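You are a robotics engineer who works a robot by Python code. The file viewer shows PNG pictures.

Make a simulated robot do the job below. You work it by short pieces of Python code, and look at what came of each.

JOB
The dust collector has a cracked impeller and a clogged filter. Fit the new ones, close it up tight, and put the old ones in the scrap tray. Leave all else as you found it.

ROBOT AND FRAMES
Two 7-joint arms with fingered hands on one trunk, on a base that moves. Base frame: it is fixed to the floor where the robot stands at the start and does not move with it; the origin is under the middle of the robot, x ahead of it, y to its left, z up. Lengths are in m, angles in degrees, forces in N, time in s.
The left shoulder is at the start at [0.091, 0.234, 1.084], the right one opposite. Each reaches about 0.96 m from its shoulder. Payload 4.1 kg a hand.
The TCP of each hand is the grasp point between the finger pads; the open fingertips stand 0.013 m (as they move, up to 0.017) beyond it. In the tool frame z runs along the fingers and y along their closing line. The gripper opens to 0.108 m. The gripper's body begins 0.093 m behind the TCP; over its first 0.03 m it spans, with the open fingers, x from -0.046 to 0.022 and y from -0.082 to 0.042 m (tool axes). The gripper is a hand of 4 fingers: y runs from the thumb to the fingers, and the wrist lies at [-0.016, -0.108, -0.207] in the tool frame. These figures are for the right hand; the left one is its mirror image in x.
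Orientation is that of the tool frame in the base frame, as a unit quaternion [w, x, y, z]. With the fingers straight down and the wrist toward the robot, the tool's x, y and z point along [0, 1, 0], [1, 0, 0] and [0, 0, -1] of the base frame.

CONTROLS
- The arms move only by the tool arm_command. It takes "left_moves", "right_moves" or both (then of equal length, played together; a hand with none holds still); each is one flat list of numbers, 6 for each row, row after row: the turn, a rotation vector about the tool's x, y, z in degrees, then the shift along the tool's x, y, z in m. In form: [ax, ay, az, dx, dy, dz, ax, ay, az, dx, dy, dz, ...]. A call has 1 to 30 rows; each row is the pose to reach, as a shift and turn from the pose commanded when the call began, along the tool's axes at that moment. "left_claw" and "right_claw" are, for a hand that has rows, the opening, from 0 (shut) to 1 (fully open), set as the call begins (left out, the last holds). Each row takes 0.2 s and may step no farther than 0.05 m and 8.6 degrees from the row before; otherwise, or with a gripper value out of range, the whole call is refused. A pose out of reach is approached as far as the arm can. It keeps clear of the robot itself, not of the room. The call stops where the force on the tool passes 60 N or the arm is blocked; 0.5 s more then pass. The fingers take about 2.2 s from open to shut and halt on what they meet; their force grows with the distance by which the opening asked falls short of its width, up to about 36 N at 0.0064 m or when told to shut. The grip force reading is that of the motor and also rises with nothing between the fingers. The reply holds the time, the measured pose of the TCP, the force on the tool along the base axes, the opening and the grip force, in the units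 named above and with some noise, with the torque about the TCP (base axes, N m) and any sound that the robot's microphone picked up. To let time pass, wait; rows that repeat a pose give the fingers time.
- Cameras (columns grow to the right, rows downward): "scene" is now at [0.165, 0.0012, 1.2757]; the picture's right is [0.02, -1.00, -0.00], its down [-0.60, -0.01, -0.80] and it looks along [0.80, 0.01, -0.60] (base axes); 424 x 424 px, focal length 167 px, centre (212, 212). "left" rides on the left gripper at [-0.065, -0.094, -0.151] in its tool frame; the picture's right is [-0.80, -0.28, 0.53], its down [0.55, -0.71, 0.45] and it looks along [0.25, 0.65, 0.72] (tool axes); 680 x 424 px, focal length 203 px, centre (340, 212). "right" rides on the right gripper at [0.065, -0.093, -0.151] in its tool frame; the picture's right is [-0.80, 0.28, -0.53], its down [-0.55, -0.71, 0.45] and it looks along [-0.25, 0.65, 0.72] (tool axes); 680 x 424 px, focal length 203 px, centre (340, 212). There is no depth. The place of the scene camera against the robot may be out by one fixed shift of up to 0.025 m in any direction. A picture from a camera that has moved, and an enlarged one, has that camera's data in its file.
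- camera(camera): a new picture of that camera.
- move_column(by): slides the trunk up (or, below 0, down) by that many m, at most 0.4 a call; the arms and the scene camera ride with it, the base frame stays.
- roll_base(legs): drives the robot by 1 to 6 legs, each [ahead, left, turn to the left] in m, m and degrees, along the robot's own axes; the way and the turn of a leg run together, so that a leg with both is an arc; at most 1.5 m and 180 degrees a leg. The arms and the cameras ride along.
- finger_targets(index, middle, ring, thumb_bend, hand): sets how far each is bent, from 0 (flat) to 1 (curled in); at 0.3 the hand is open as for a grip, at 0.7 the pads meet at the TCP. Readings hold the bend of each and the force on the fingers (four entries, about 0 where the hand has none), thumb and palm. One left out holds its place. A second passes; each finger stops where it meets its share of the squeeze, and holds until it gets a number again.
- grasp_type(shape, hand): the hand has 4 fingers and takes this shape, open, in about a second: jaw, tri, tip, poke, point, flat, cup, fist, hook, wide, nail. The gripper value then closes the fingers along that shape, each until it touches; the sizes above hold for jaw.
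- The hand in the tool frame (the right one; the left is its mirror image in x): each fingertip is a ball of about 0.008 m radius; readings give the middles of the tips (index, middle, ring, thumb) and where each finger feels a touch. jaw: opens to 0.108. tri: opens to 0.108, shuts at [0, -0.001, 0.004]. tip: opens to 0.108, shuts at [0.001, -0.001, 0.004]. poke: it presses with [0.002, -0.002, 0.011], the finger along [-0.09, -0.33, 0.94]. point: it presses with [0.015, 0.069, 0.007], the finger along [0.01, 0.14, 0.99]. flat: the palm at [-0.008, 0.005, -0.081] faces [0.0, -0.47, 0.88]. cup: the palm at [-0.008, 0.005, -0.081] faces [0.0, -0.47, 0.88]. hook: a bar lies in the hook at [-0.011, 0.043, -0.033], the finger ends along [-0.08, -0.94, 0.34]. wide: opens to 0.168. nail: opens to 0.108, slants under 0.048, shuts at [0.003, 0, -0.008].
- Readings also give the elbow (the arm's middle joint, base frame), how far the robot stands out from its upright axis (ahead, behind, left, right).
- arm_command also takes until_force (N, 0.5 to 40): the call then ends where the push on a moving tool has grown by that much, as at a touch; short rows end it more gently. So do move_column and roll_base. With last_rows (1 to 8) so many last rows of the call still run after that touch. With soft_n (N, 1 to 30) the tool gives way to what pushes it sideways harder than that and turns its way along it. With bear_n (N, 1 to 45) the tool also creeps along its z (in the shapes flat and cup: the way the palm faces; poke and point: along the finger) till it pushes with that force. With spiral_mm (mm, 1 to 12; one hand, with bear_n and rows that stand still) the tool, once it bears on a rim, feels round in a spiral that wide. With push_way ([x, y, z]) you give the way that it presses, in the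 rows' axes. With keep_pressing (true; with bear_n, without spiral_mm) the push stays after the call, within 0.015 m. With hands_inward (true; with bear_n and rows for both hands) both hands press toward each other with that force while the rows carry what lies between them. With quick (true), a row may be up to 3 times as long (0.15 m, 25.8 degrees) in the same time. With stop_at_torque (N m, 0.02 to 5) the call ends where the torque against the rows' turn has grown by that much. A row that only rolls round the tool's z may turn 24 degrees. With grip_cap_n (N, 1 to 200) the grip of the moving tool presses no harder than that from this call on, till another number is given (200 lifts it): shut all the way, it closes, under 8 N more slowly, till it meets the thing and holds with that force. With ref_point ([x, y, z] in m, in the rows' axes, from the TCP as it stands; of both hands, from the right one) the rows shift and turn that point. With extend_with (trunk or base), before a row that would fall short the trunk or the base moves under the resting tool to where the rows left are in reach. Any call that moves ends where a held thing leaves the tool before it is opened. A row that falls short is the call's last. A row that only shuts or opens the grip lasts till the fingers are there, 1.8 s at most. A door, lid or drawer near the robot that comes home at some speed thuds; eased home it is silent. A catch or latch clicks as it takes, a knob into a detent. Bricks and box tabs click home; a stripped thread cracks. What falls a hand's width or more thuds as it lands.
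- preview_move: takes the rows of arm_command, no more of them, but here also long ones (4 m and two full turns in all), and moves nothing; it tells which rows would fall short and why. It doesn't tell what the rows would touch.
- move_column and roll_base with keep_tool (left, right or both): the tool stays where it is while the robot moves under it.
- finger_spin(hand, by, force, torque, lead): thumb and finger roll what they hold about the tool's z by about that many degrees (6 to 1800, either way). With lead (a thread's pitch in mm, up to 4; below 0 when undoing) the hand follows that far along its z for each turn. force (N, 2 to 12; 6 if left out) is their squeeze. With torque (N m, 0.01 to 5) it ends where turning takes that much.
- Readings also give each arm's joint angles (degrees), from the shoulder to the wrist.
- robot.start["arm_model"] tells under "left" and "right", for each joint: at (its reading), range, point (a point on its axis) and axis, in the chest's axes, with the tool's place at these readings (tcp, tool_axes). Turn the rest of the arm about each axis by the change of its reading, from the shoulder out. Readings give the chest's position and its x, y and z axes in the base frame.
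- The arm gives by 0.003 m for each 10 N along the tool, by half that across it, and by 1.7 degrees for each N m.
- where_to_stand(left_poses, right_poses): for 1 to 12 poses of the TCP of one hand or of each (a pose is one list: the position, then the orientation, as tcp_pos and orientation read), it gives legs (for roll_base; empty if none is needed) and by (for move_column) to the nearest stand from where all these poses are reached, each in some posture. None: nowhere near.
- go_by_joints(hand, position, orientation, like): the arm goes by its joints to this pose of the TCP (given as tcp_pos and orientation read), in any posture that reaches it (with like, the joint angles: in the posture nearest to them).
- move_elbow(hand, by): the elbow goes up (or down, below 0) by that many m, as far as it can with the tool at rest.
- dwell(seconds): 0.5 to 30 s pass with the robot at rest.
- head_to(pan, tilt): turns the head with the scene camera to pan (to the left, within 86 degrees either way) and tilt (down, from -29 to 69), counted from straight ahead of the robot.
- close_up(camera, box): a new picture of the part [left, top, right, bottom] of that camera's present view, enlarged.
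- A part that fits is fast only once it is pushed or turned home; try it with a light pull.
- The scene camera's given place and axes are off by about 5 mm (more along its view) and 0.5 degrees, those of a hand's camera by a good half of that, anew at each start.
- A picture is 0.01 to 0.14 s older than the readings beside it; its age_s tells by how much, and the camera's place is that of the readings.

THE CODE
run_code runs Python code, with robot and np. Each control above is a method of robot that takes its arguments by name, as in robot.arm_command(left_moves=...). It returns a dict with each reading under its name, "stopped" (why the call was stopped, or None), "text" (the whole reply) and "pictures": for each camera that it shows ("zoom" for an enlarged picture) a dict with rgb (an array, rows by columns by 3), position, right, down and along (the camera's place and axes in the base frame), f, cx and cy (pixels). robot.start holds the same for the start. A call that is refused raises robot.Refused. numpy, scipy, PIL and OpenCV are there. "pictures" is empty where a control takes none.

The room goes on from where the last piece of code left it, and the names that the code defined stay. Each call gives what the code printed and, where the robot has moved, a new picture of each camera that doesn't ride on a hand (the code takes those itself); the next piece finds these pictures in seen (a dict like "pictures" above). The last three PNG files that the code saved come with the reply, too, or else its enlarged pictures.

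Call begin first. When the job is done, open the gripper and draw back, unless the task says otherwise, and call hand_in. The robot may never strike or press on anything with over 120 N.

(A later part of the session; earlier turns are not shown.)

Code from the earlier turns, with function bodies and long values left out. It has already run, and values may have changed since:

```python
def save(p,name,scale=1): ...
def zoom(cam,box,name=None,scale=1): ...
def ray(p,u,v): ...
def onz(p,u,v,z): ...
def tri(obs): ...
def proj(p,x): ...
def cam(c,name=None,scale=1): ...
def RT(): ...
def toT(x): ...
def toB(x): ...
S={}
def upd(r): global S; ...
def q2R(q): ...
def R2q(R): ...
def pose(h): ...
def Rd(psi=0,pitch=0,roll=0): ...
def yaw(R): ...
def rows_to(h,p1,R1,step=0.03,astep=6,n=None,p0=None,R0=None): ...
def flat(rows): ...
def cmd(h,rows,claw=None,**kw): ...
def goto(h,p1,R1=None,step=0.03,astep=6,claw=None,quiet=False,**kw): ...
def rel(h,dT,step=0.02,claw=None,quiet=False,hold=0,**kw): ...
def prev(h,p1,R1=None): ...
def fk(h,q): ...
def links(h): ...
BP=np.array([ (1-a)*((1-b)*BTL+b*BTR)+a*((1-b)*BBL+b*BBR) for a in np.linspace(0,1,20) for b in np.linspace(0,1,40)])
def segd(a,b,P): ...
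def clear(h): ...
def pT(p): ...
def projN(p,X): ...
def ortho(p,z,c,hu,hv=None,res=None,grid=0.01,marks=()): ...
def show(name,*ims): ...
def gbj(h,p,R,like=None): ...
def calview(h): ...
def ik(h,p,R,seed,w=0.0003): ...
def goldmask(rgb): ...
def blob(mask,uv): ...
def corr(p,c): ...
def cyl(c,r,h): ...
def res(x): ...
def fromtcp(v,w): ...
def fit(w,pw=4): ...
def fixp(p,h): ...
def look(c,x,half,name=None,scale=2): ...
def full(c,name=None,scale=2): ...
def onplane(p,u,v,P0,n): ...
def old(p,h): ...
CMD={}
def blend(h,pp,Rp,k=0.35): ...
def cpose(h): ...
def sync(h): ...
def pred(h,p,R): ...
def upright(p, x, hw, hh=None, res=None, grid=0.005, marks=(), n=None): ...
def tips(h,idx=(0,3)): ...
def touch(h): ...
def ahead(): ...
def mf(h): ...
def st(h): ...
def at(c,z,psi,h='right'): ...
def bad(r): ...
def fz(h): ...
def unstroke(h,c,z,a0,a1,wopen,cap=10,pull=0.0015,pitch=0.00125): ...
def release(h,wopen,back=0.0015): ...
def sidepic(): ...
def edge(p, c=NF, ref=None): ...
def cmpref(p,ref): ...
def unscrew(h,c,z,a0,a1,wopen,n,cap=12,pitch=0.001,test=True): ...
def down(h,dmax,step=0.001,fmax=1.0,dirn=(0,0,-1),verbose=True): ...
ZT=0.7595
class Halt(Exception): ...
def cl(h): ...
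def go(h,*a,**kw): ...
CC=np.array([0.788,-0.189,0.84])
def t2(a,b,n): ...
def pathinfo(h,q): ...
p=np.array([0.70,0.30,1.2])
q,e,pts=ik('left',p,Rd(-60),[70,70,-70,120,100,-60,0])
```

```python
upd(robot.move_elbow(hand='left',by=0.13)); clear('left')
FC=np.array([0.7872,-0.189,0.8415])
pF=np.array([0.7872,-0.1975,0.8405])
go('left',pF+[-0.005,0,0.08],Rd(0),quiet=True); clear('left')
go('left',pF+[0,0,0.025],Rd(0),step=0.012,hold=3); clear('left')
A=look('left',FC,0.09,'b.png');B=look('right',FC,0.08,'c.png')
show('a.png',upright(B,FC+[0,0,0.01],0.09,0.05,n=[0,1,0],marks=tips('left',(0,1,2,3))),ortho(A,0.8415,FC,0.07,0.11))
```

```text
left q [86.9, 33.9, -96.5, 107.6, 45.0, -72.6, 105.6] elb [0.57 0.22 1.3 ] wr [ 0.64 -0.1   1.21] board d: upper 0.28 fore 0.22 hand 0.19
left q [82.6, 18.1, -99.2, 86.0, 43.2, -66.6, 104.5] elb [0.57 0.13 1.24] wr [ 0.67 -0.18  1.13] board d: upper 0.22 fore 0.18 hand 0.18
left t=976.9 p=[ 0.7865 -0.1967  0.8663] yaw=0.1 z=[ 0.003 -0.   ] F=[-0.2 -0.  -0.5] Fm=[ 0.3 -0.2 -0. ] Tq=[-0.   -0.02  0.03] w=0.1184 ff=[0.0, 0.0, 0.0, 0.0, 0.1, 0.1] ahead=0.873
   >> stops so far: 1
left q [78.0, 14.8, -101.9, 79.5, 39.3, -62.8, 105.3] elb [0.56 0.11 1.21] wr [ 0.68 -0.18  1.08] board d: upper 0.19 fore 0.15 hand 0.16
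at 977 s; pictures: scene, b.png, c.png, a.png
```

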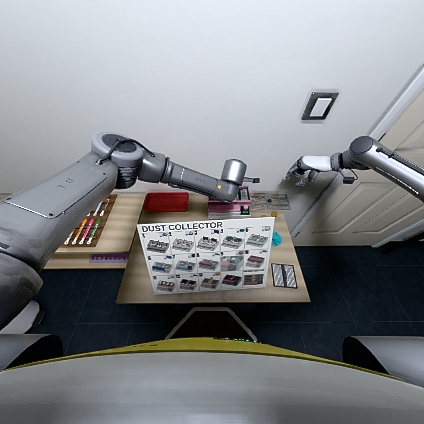

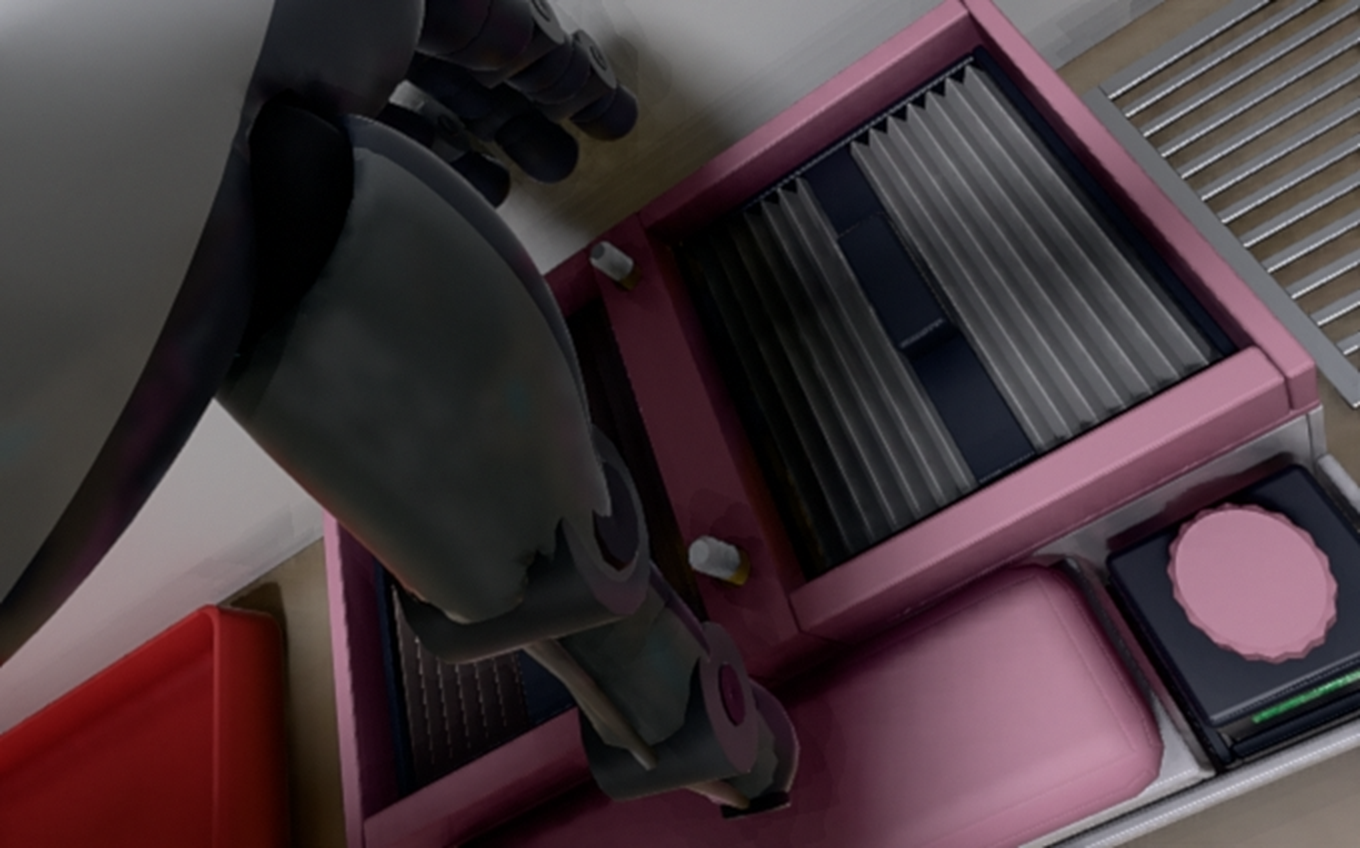

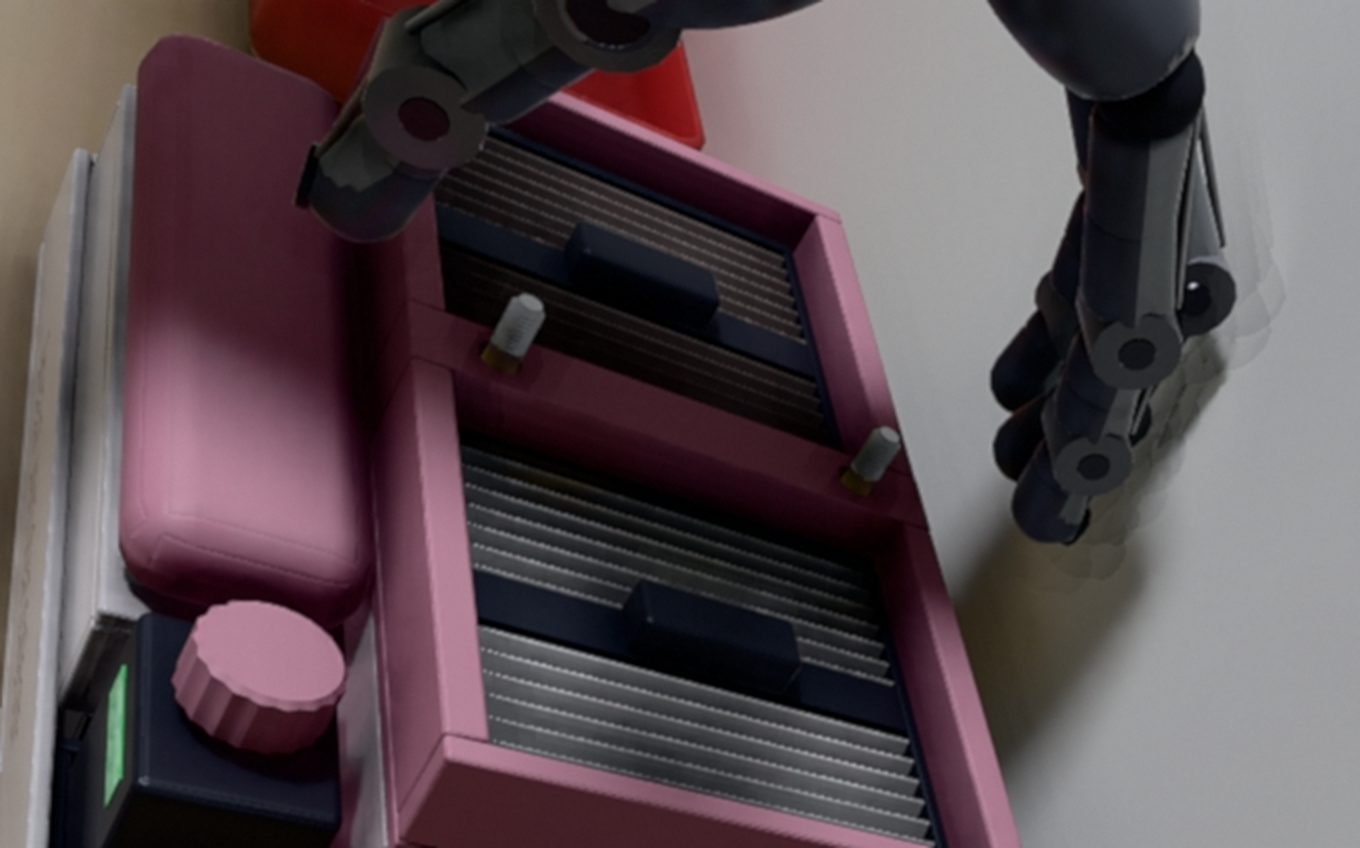

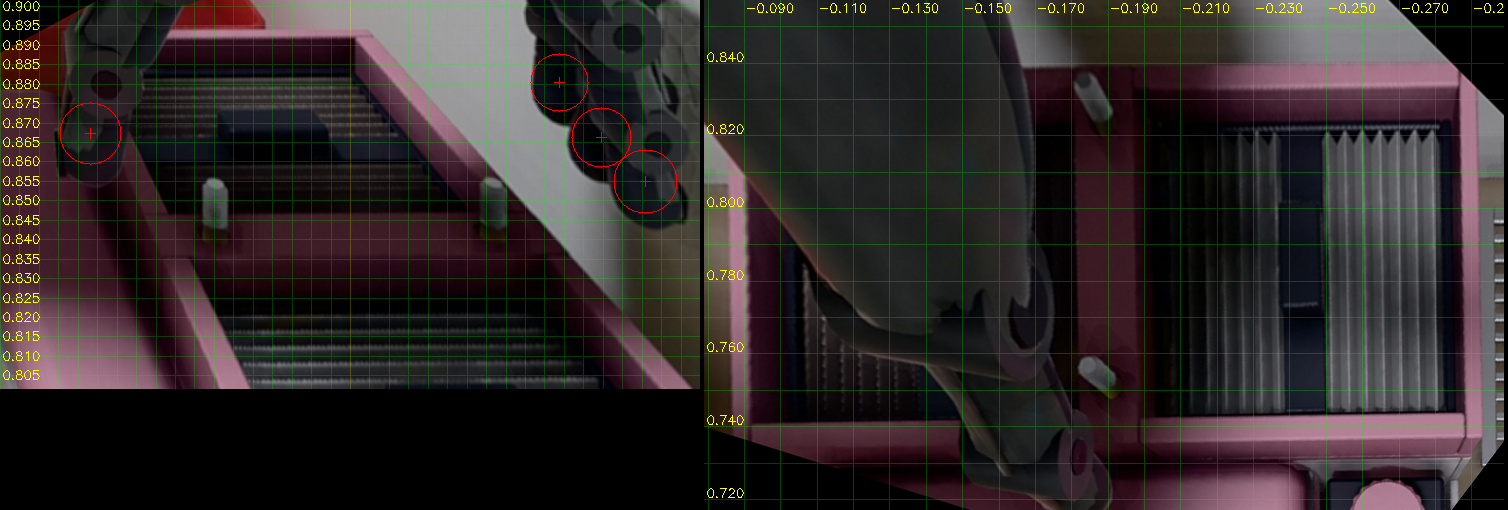

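```python
pF[2]=0.8372
go('left',pF+[0,0,0.008],Rd(0),step=0.005,hold=3)
go('left',pF,Rd(0),step=0.002,hold=3); clear('left')
go('left',claw=0.5,hold=6,grip_cap_n=14,k=0); print(S['left_fingertips'])
B=look('right',FC,0.08,'c.png')
```

```text
left t=978.6 p=[ 0.7853 -0.1984  0.8446] yaw=0.1 z=[ 0.003 -0.   ] F=[ 0.4 -0.6  0.2] Fm=[-0.  -0.  -0.2] Tq=[-0.   -0.02  0.02] w=0.1184 ff=[0.0, 0.0, 0.0, 0.1, 0.0, 0.0] ahead=0.873
   >> stops so far: 1
left t=980.1 p=[ 0.7861 -0.1991  0.837 ] yaw=-0.3 z=[-0.    -0.003] F=[ 0.5  0.5 -0.9] Fm=[-0.  -0.4  0.1] Tq=[0.01 0.02 0.04] w=0.1184 ff=[0.0, 0.1, 0.0, 0.0, 0.1, 0.1] ahead=0.873
   >> stops so far: 1
left q [75.4, 12.8, -102.7, 75.5, 37.4, -60.6, 104.8] elb [0.56 0.11 1.19] wr [ 0.68 -0.18  1.05] board d: upper 0.17 fore 0.14 hand 0.16
left t=982.8 p=[ 0.7877 -0.198   0.8391] yaw=-0.3 z=[-0.015  0.003] F=[ 4.8 -0.1  4.8] Fm=[ 3.5 -0.4  3. ] Tq=[0.08 0.37 0.04] w=0.1012 ff=[9.2, 6.7, 2.2, 0.1, 14.4, 0.0] ahead=0.871
    touch [[-0.0094, 0.0521, 0.0014], [0.0088, 0.0515, 0.004], [0.0282, 0.0508, -0.0002], [0.0065, -0.0519, -0.0035]]
   >> stops so far: 1
[[-0.0087, 0.057, 0.0028], [0.0108, 0.0572, 0.0037], [0.0265, 0.0577, -0.0003], [0.007, -0.0605, 0.0017]]
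at 983 s; pictures: scene, c.png
```

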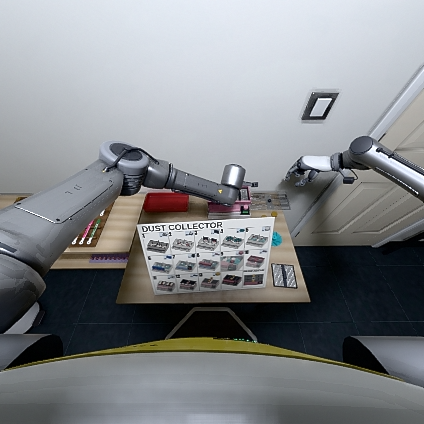

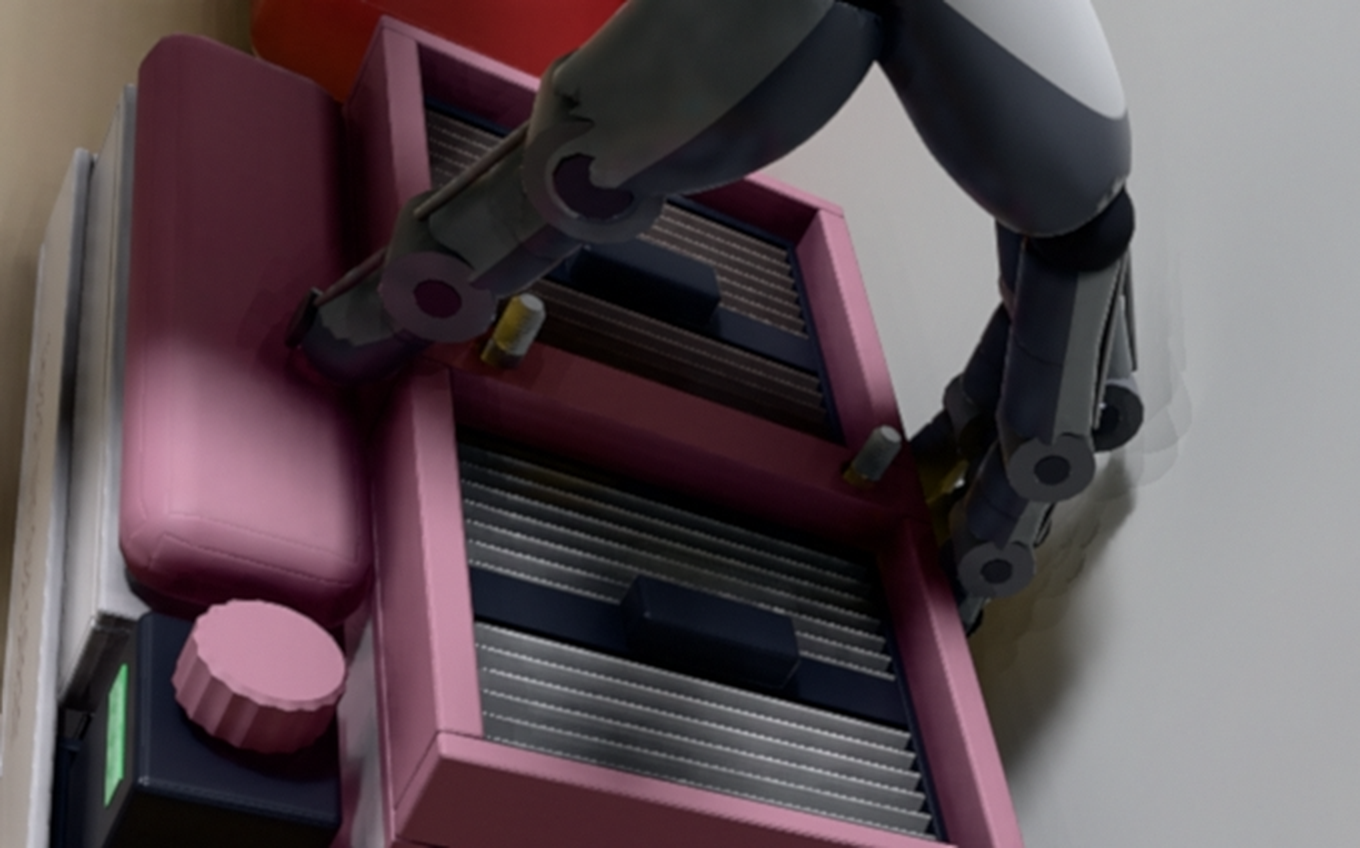

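```python
def cmove(h,dz,n,gain=0.0003,fstop=8,lim=0.001):
    for i in range(n):
        f=mf(h); d=np.clip(f[:2]*gain,-lim,lim)*(np.abs(f[:2])>0.6)
        r=go(h,d=[d[0],d[1],dz],hold=3,k=0,quiet=True); f=mf(h)
        print(pose(h)[0],f.round(1),toT(S[h+'_torque']).round(2),S[h+'_finger forces'][:5])
        if abs(f[2])>fstop or bad(r): st(h); break
cmove('left',0.0015,5)
print(touch('left'))
B=look('right',FC,0.08,'c.png')
```

```text
[ 0.788  -0.1979  0.8394] [ 3.7 -0.6  2.6] [0.01 0.31 0.06] [8.8, 6.0, 2.3, 0.0, 14.4]
[ 0.79   -0.1977  0.8388] [ 1.5 -0.6  1.5] [0.04 0.17 0.03] [8.4, 5.7, 2.2, 0.1, 15.0]
[ 0.7893 -0.1983  0.8408] [ 1.  -0.4 -0.8] [0.01 0.06 0.01] [8.5, 6.3, 2.2, 0.0, 14.2]
[ 0.7907 -0.1984  0.8425] [ 0.5  0.1 -1.5] [-0.01  0.    0.01] [7.9, 5.7, 2.1, 0.0, 14.9]
[ 0.7887 -0.1988  0.8436] [ 1.5  0.2 -1.8] [-0.03 -0.   -0.01] [8.2, 6.2, 2.2, 0.0, 14.0]
[[-0.0095, 0.0516, 0.0018], [0.0101, 0.0512, 0.0039], [0.0269, 0.05, -0.0001], [0.0068, -0.0542, -0.0023]]
at 990 s; pictures: scene, c.png
```

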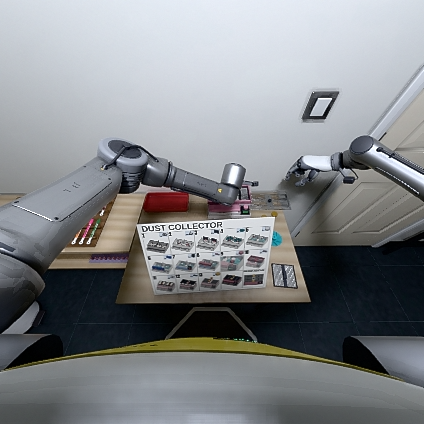

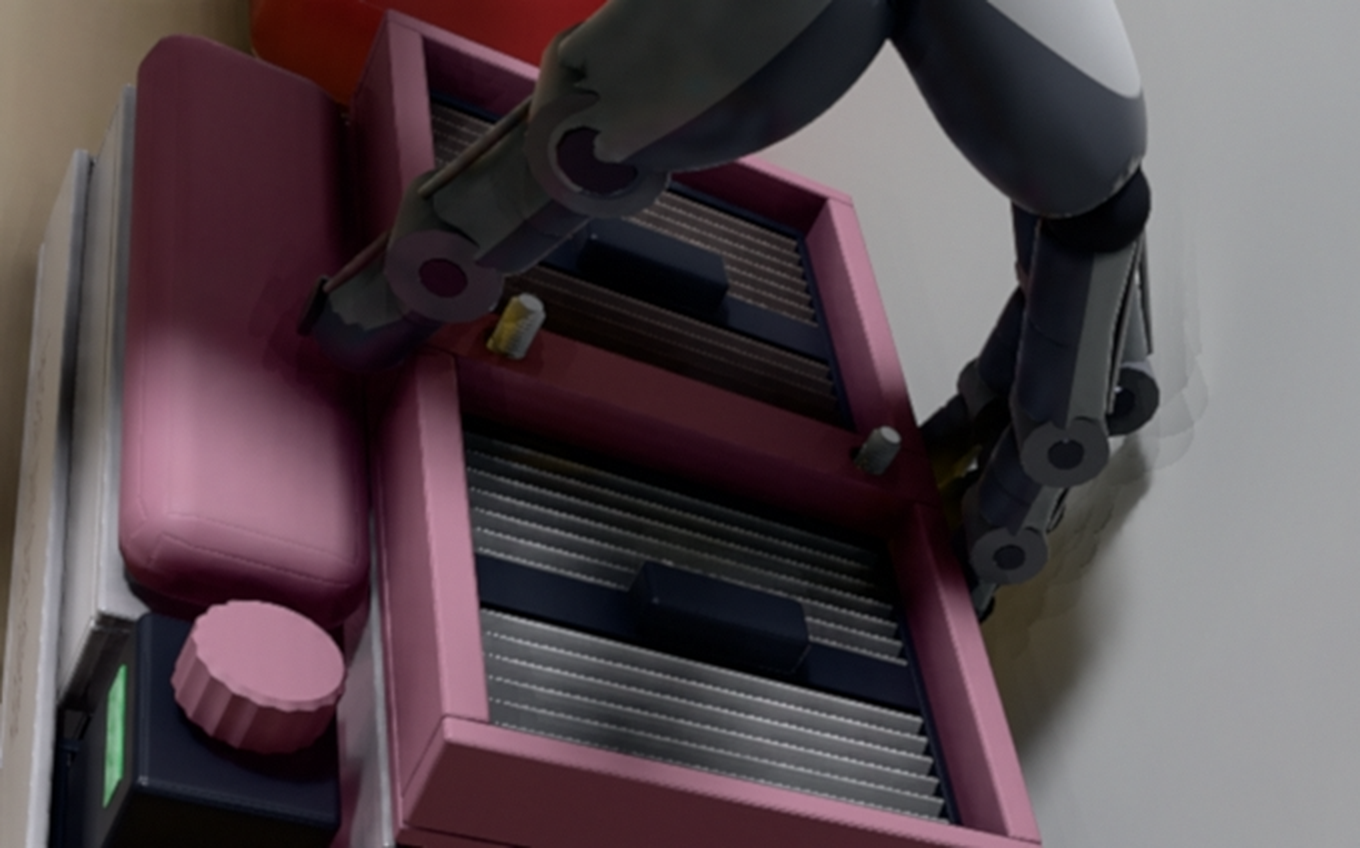

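```python
cmove('left',0.003,11,fstop=6)
print(touch('left')); FR_up=cpose('left'); print(FR_up[0])
B=look('right',FC,0.08,'c.png')
```

```text
[ 0.7896 -0.1984  0.8468] [-0.2 -0.  -1.5] [-0.   -0.02 -0.02] [7.3, 5.6, 1.7, 0.0, 14.2]
[ 0.7898 -0.1992  0.8499] [-0.3  0.3 -1.7] [-0.06 -0.02 -0.01] [7.3, 5.7, 1.8, 0.0, 14.2]
[ 0.79   -0.1982  0.8529] [ 0.   0.2 -1.5] [-0.04  0.    0.04] [7.8, 5.7, 1.5, 0.0, 14.4]
[ 0.7904 -0.1992  0.8566] [-0.6 -0.6 -2. ] [-0.    0.02 -0.01] [7.5, 5.6, 1.5, 0.0, 14.7]
[ 0.791  -0.1975  0.8594] [-1.   0.1 -1.9] [-0.02  0.    0.02] [7.2, 5.1, 1.6, 0.1, 14.6]
[ 0.7894 -0.1987  0.8631] [-0.2 -0.2 -1.1] [-0.01  0.    0.  ] [7.7, 5.8, 1.6, 0.1, 14.4]
[ 0.7894 -0.1985  0.8662] [-0.2 -0.3 -1.2] [-0.01 -0.02  0.01] [7.7, 5.7, 1.4, 0.0, 14.4]
[ 0.7905 -0.1997  0.8681] [-0.3 -0.1 -2. ] [-0.02 -0.03 -0.02] [7.8, 5.7, 1.5, 0.1, 14.4]
[ 0.7884 -0.1985  0.873 ] [-0.  -0.3 -1.6] [ 0.   -0.06 -0.01] [7.6, 5.6, 1.5, 0.0, 14.4]
[ 0.7892 -0.1973  0.8762] [ 0.   0.  -1.4] [-0.06  0.05  0.01] [7.7, 5.7, 1.5, 0.1, 14.4]
[ 0.7905 -0.1974  0.8781] [ 0.1  0.2 -1.8] [-0.04 -0.02 -0.01] [7.5, 5.7, 1.7, 0.0, 14.3]
[[-0.0085, 0.0506, 0.0021], [0.0101, 0.0503, 0.0054], [0.0269, 0.0497, 0.0014], [0.0077, -0.0539, -0.0011]]
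[ 0.7895 -0.1983  0.8776]
at 1002 s; pictures: scene, c.png
```

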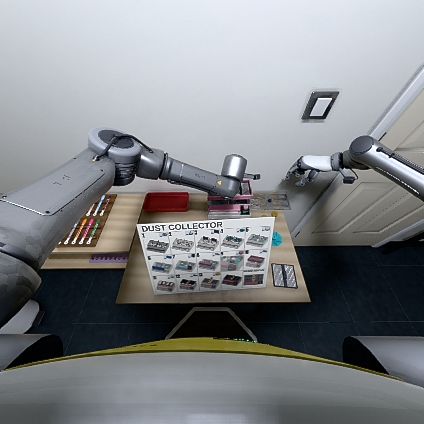

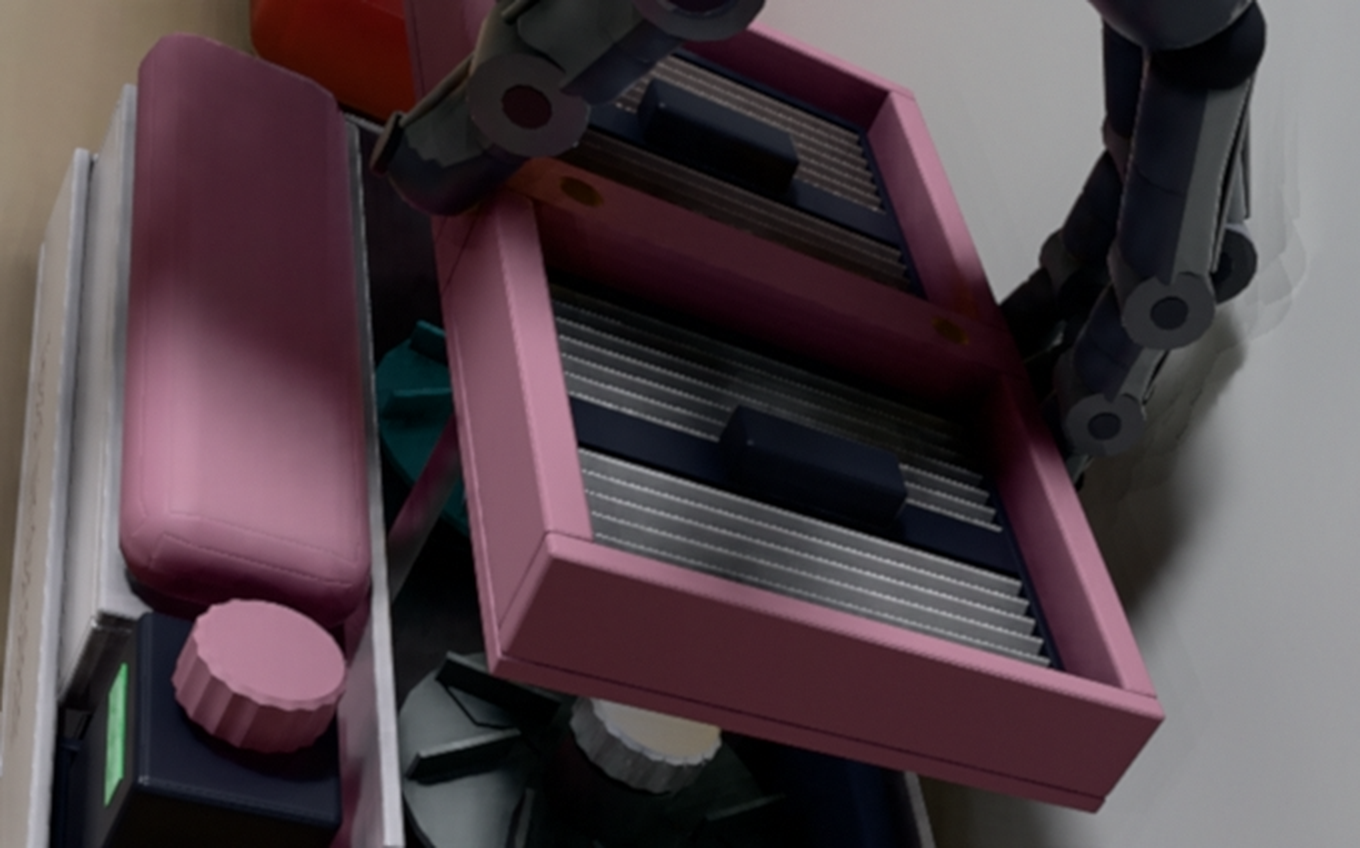

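```python
FR_hold=look('left',cpose('left')[0],0.09); FR_hold_pose=pose('left')
go('left',[0.765,-0.19,0.90],Rd(0),step=0.008,quiet=True)
go('left',[0.74,0.0,0.92],Rd(-8),step=0.015,quiet=True); clear('left')
go('left',[0.72,0.14,0.93],Rd(-20),step=0.015); clear('left')
upd(robot.move_elbow(hand='left',by=-0.14)); clear('left')
go('left',[0.67,0.19,0.92],Rd(-55),step=0.012,astep=3); clear('left')
go('left',[0.625,0.20,0.88],Rd(-90),step=0.012,astep=3); clear('left')
A=look('left',[0.625,0.2,0.8],0.16,'b.png')
```

```text
left q [78.2, 48.6, -104.4, 112.8, 30.2, -57.2, 100.9] elb [0.53 0.32 1.27] wr [0.63 0.03 1.13] board d: upper 0.30 fore 0.16 hand 0.16
left t=1009.4 p=[0.7203 0.1387 0.9305] yaw=-20.1 z=[0. 0.] F=[-0.2  0.1 -2. ] Fm=[-0.2  0.1 -2. ] Tq=[-0.02 -0.03  0.  ] w=0.1014 ff=[7.7, 5.8, 1.6, 0.0, 14.5, 0.0] ahead=0.812
    touch [[-0.0087, 0.0507, 0.003], [0.0102, 0.0499, 0.0049], [0.0271, 0.0496, 0.0003], [0.0069, -0.0542, 0.0006]]
   >> stops so far: 1
left q [76.6, 69.0, -109.6, 116.4, 24.6, -35.2, 85.1] elb [0.44 0.43 1.31] wr [0.62 0.19 1.14] board d: upper 0.36 fore 0.17 hand 0.16
left q [42.1, 62.9, -61.0, 117.8, 37.1, -55.9, 52.8] elb [0.39 0.44 1.17] wr [0.62 0.19 1.14] board d: upper 0.33 fore 0.17 hand 0.16
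left t=1014.0 p=[0.6689 0.1903 0.9207] yaw=-54.5 z=[ 0.005 -0.003] F=[-0.4  0.  -2.4] Fm=[-0.4  0.  -2.4] Tq=[-0.03  0.02  0.  ] w=0.1015 ff=[7.4, 5.7, 1.6, 0.0, 14.3, 0.0] ahead=0.812
    touch [[-0.0081, 0.0518, 0.0039], [0.01, 0.0512, 0.0051], [0.0282, 0.0502, 0.0013], [0.0068, -0.0536, 0.0005]]
   >> stops so far: 1
left q [47.8, 76.8, -70.1, 118.0, 74.4, -32.8, -0.9] elb [0.36 0.48 1.25] wr [0.61 0.29 1.13] board d: upper 0.38 fore 0.22 hand 0.18
left t=1016.8 p=[0.6248 0.2011 0.879 ] yaw=-90.3 z=[-0.002  0.   ] F=[ 0.3 -0.1 -2.1] Fm=[ 0.3 -0.1 -2.1] Tq=[0.02 0.04 0.01] w=0.1013 ff=[7.0, 5.3, 2.0, 0.1, 14.0, 0.0] ahead=0.812
    touch [[-0.0088, 0.05, 0.0038], [0.0091, 0.0491, 0.0048], [0.0276, 0.05, 0.0003], [0.0071, -0.0537, 0.0006]]
   >> stops so far: 1
left q [48.4, 73.2, -67.9, 109.0, 109.7, -47.8, -60.5] elb [0.37 0.47 1.23] wr [0.64 0.31 1.09] board d: upper 0.37 fore 0.23 hand 0.19
at 1017 s; pictures: scene, b.png
```

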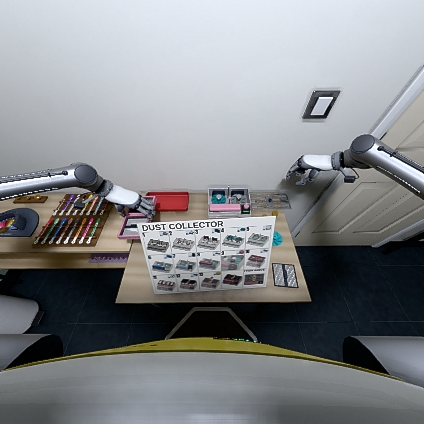

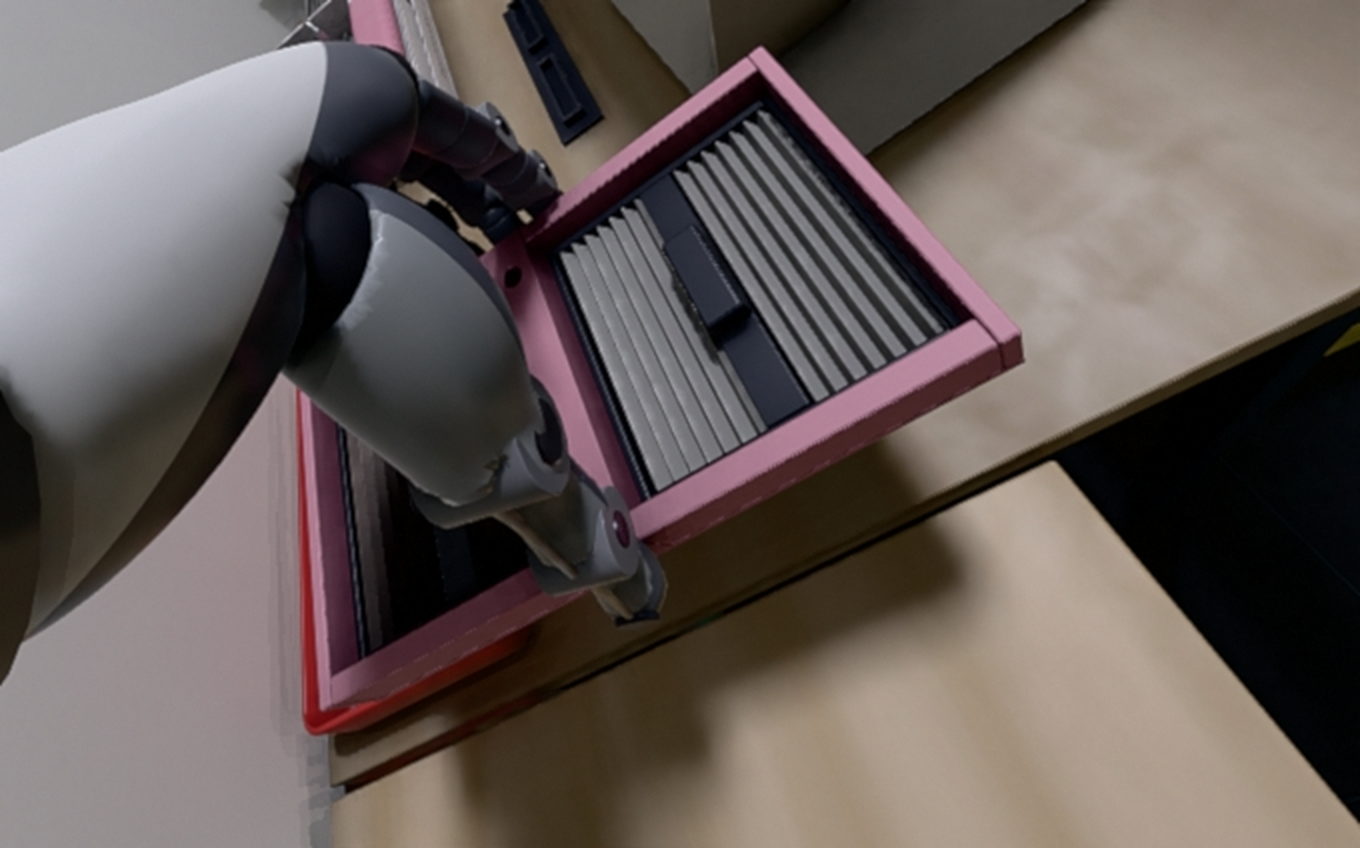

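```python
PFR=np.array([0.606,0.199])
go('left',np.r_[PFR,0.80],Rd(-90),step=0.012); clear('left')
A=look('left',[0.615,0.2,0.78],0.16)
show('a.png',ortho(A,ZT,[0.62,0.2],0.16,0.12,grid=0.02))
go('left',np.r_[PFR,0.785],Rd(-90),step=0.004,hold=2)
down('left',0.016,0.0012,2.2)
```

```text
left t=1018.6 p=[0.6046 0.1975 0.799 ] yaw=-90.1 z=[-0.002  0.   ] F=[ 0.3 -0.2 -1.5] Fm=[ 0.3 -0.2 -1.5] Tq=[-0.04  0.02 -0.01] w=0.1013 ff=[7.0, 5.4, 2.1, 0.1, 14.0, 0.1] ahead=0.812
    touch [[-0.0096, 0.0498, 0.004], [0.009, 0.0499, 0.0052], [0.0284, 0.05, -0.0001], [0.0066, -0.0537, 0.0009]]
   >> stops so far: 1
left q [42.5, 68.2, -70.8, 104.3, 105.5, -42.5, -64.3] elb [0.37 0.46 1.19] wr [0.62 0.31 1.01] board d: upper 0.35 fore 0.22 hand 0.21
left t=1019.9 p=[0.6085 0.1981 0.7856] yaw=-90.1 z=[0.002 0.002] F=[ 0.3  0.3 -1.4] Fm=[-0.4  0.  -1.1] Tq=[ 0.03 -0.04  0.02] w=0.1002 ff=[7.0, 5.6, 2.5, 0.1, 14.7, 0.0] ahead=0.812
    touch [[-0.009, 0.05, 0.0042], [0.0106, 0.0501, 0.0048], [0.0278, 0.05, 0.0007], [0.0073, -0.0542, -0.0004]]
   >> stops so far: 1
down [(0.7846, 0.0), (0.7837, 0.5), (0.7833, 2.4)] cmd [0.6069 0.1987 0.7816] hit True
left t=1022.9 p=[0.606  0.1996 0.7833] yaw=-90.3 z=[-0.001  0.006] F=[-0.3 -0.3  1.2] Fm=[-0.  -0.2  1.4] Tq=[ 0.16 -0.05 -0.01] w=0.101 ff=[7.0, 5.7, 2.1, 0.0, 14.9, 0.1] ahead=0.812
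    touch [[-0.0087, 0.0496, 0.0026], [0.0103, 0.05, 0.0043], [0.0274, 0.05, 0.0007], [0.007, -0.0539, 0.0005]]
   >> stops so far: 1
at 1023 s; pictures: scene, a.png
```

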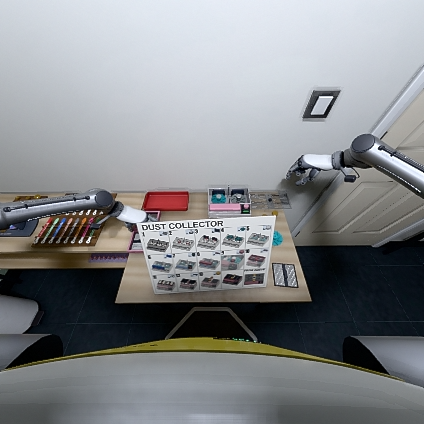

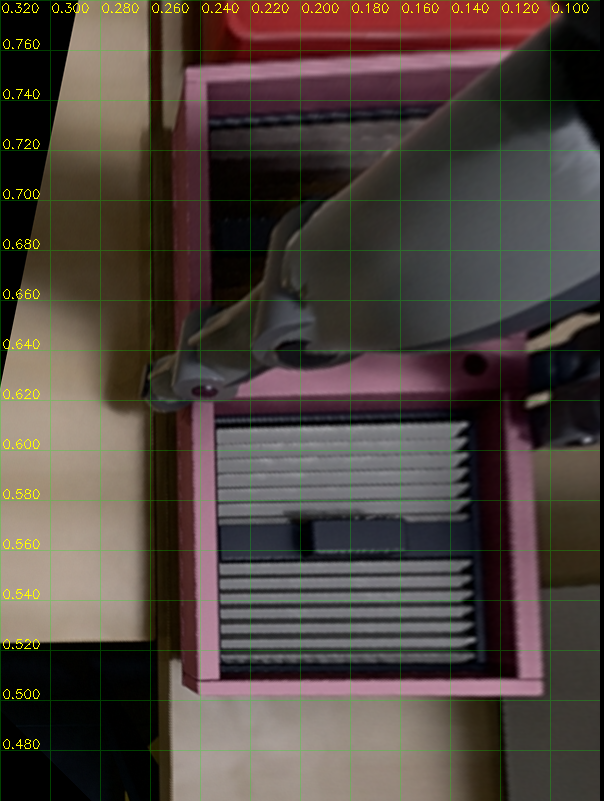

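```python
go('left',d=[0,0,0.004],step=0.002,hold=1,k=0,quiet=True)
go('left',d=[0,-0.012,0],step=0.004,hold=1,quiet=True)
down('left',0.012,0.0012,4.5)
A=look('left',[0.615,0.19,0.78],0.14,'a.png')
```

```text
down [(0.7841, 0.2), (0.7843, 1.6), (0.7831, 2.8), (0.7826, 4.6)] cmd [0.6068 0.187  0.7808] hit True
left t=1030.6 p=[0.6069 0.1863 0.7826] yaw=-90.3 z=[0.001 0.008] F=[-0.4 -0.1  2.8] Fm=[-1.2  0.1  3.4] Tq=[ 0.28 -0.07  0.05] w=0.1004 ff=[7.1, 5.6, 1.7, 0.0, 14.9, 0.0] ahead=0.812
    touch [[-0.0087, 0.0496, 0.0041], [0.0093, 0.0507, 0.0038], [0.0281, 0.0495, 0.0012], [0.0067, -0.0543, -0.0002]]
   >> stops so far: 1
at 1031 s; pictures: scene, a.png
```

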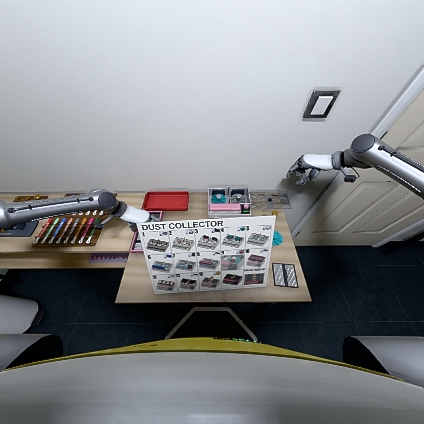

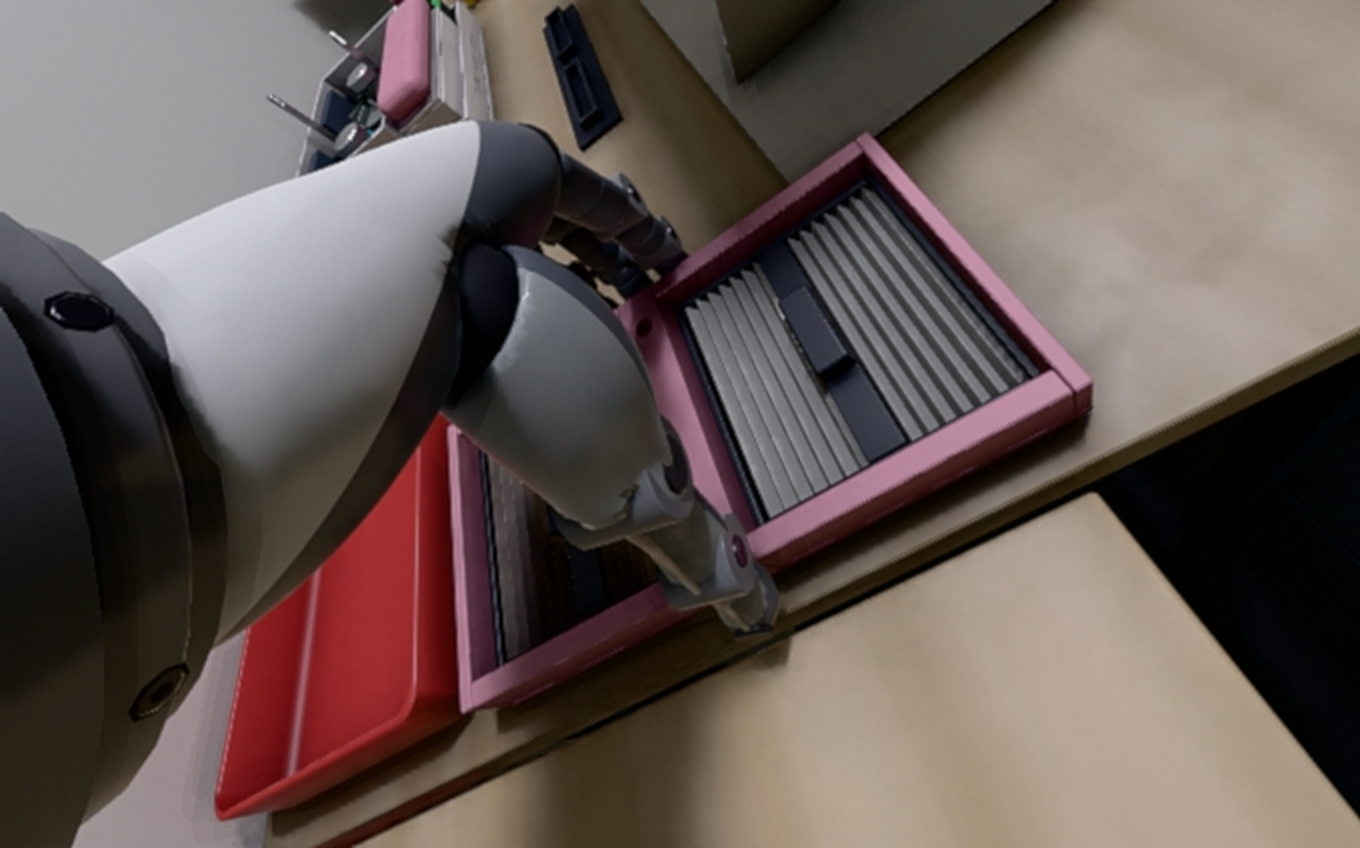

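```python
for a in (1,2,3):
    p,R=cpose('left')
    go('left',p+[0,0,-0.0008],Rd(-90,a),hold=3,k=0,quiet=True); print(a,mf('left').round(1),toT(S['left_torque']).round(2))
    if toT(S['left_torque'])[0]<0.1: break
go('left',claw=0.12/0.168,hold=4,k=0)
go('left',d=[0,0,0.05],step=0.01); 
go('left',[0.63,0.20,0.90],Rd(-90),hold=2); clear('left')
A=look('left',[0.615,0.19,0.78],0.12,'b.png')
show('a.png',ortho(A,ZT+0.019,[0.615,0.19],0.13,0.09,grid=0.01))
```

```text
1 [-1.1  0.   3.4] [ 0.25 -0.06  0.05]
2 [ 0.3 -0.1  2.8] [ 0.19 -0.03  0.03]
3 [-0.9  0.9  4.6] [ 0.02 -0.09  0.  ]
left t=1037.2 p=[0.6079 0.1866 0.781 ] yaw=-89.9 z=[0.    0.048] F=[-0.1  0.4 -0.3] Fm=[-0.1  0.1 -0.1] Tq=[ 0.    0.   -0.02] w=0.1202 ff=[0.1, 0.1, 0.0, 0.0, 0.0, 0.1] ahead=0.812
   >> stops so far: 1
left t=1038.9 p=[0.6069 0.1875 0.8286] yaw=-89.9 z=[0.    0.048] F=[ 0.1 -0.9 -0.2] Fm=[ 0.1 -0.9 -0.2] Tq=[ 0.04 -0.02 -0.01] w=0.1202 ff=[0.0, 0.0, 0.0, 0.1, 0.1, 0.0] ahead=0.812
   >> stops so far: 1
left t=1040.0 p=[0.6303 0.2008 0.8992] yaw=-90.1 z=[0.002 0.004] F=[-0.6 -0.4  0.1] Fm=[ 0.  -0.4  0.7] Tq=[ 0.   -0.06  0.03] w=0.1202 ff=[0.1, 0.0, 0.0, 0.0, 0.1, 0.0] ahead=0.812
   >> stops so far: 1
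left q [49.4, 74.1, -66.8, 109.3, 110.5, -49.1, -59.8] elb [0.37 0.47 1.24] wr [0.64 0.31 1.11] board d: upper 0.37 fore 0.24 hand 0.18
at 1040 s; pictures: scene, b.png, a.png
```

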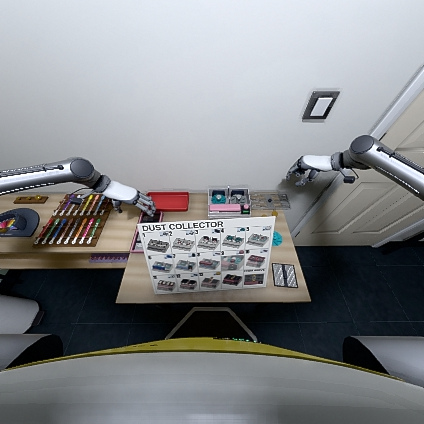

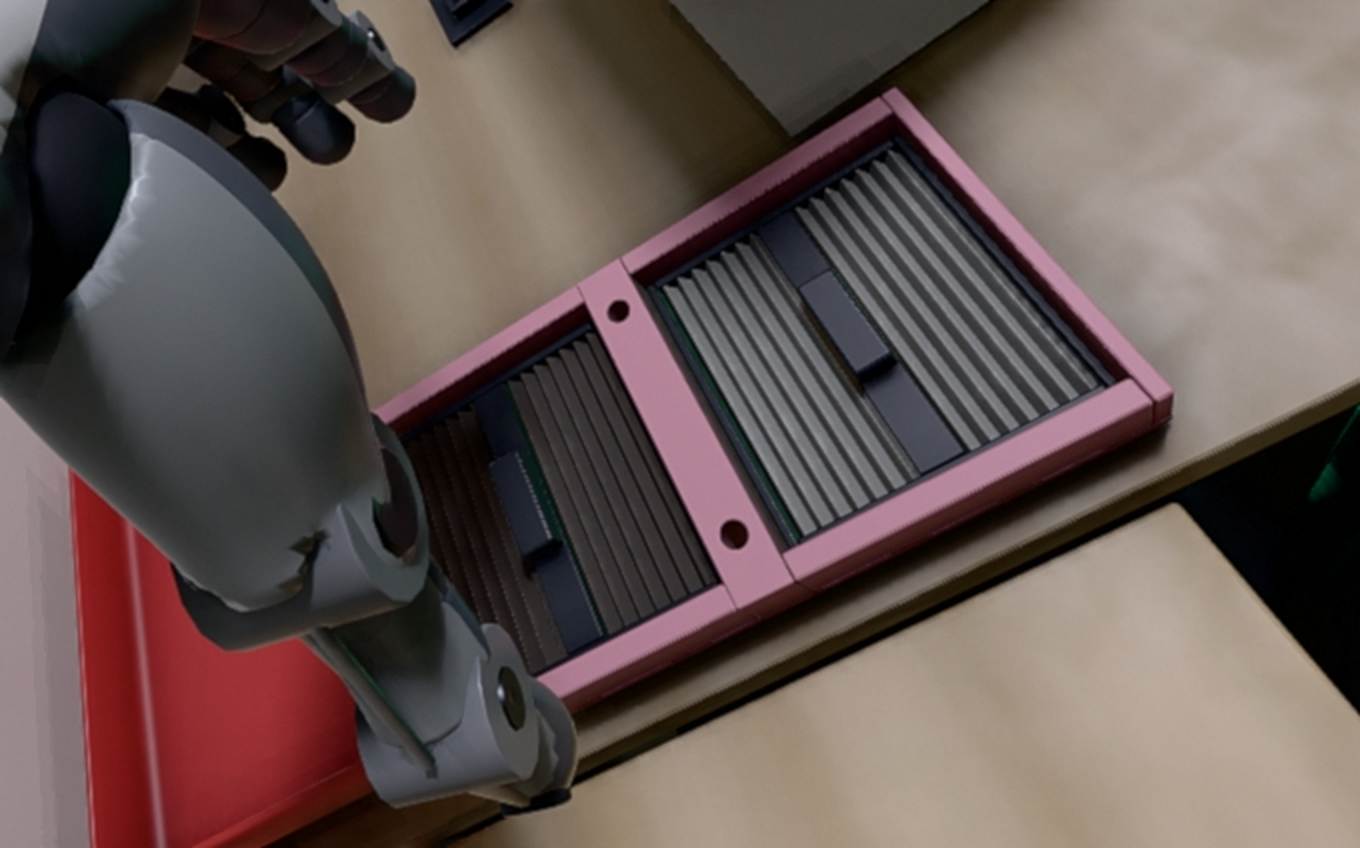

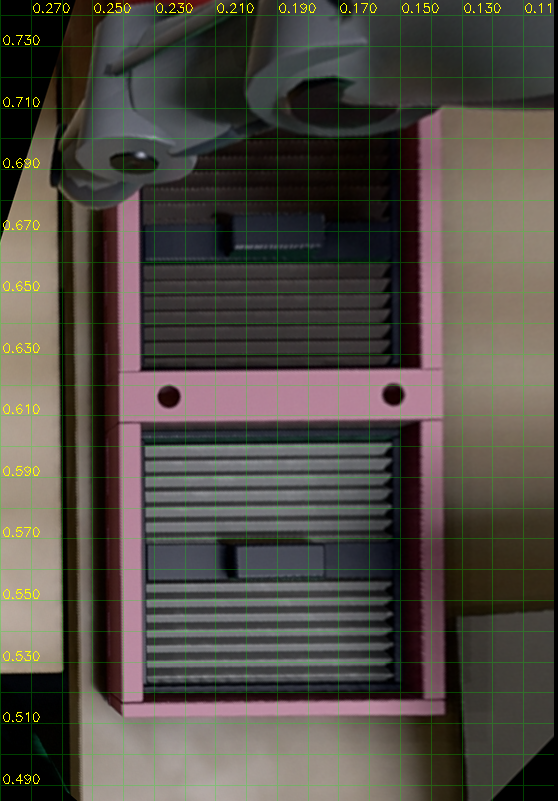

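```python
upd(robot.grasp_type(shape='tip',hand='left'))
go('left',[0.70,0.10,0.98],Rd(-80),claw=0.3,quiet=True); clear('left')
go('left',[0.77,-0.06,0.96],Rd(-70),quiet=True,hold=3); clear('left')
go('right',[0.78,-0.34,0.95],Rd(45,0),quiet=True,hold=3,astep=4); clear('right')
CI=np.array([0.788,-0.189,0.80])
A=look('left',CI,0.085,'b.png');B=look('right',CI,0.085,'c.png')
show('a.png',ortho(A,0.81,CC,0.065,0.115),ortho(B,0.81,CC,0.065,0.115))
```

```text
left q [62.1, 65.8, -68.2, 109.7, 100.3, -48.4, -31.0] elb [0.44 0.43 1.26] wr [0.69 0.21 1.19] board d: upper 0.35 fore 0.26 hand 0.20
left q [68.2, 43.7, -73.6, 97.0, 80.7, -45.6, -4.8] elb [0.53 0.31 1.22] wr [0.74 0.05 1.17] board d: upper 0.26 fore 0.22 hand 0.25
right q [47.8, 58.1, -53.6, 102.0, 69.1, -50.9, 4.9] elb [ 0.42 -0.61  1.18] wr [ 0.71 -0.43  1.16] board d: upper 0.35 fore 0.25 hand 0.24
at 1048 s; pictures: scene, b.png, c.png, a.png
```

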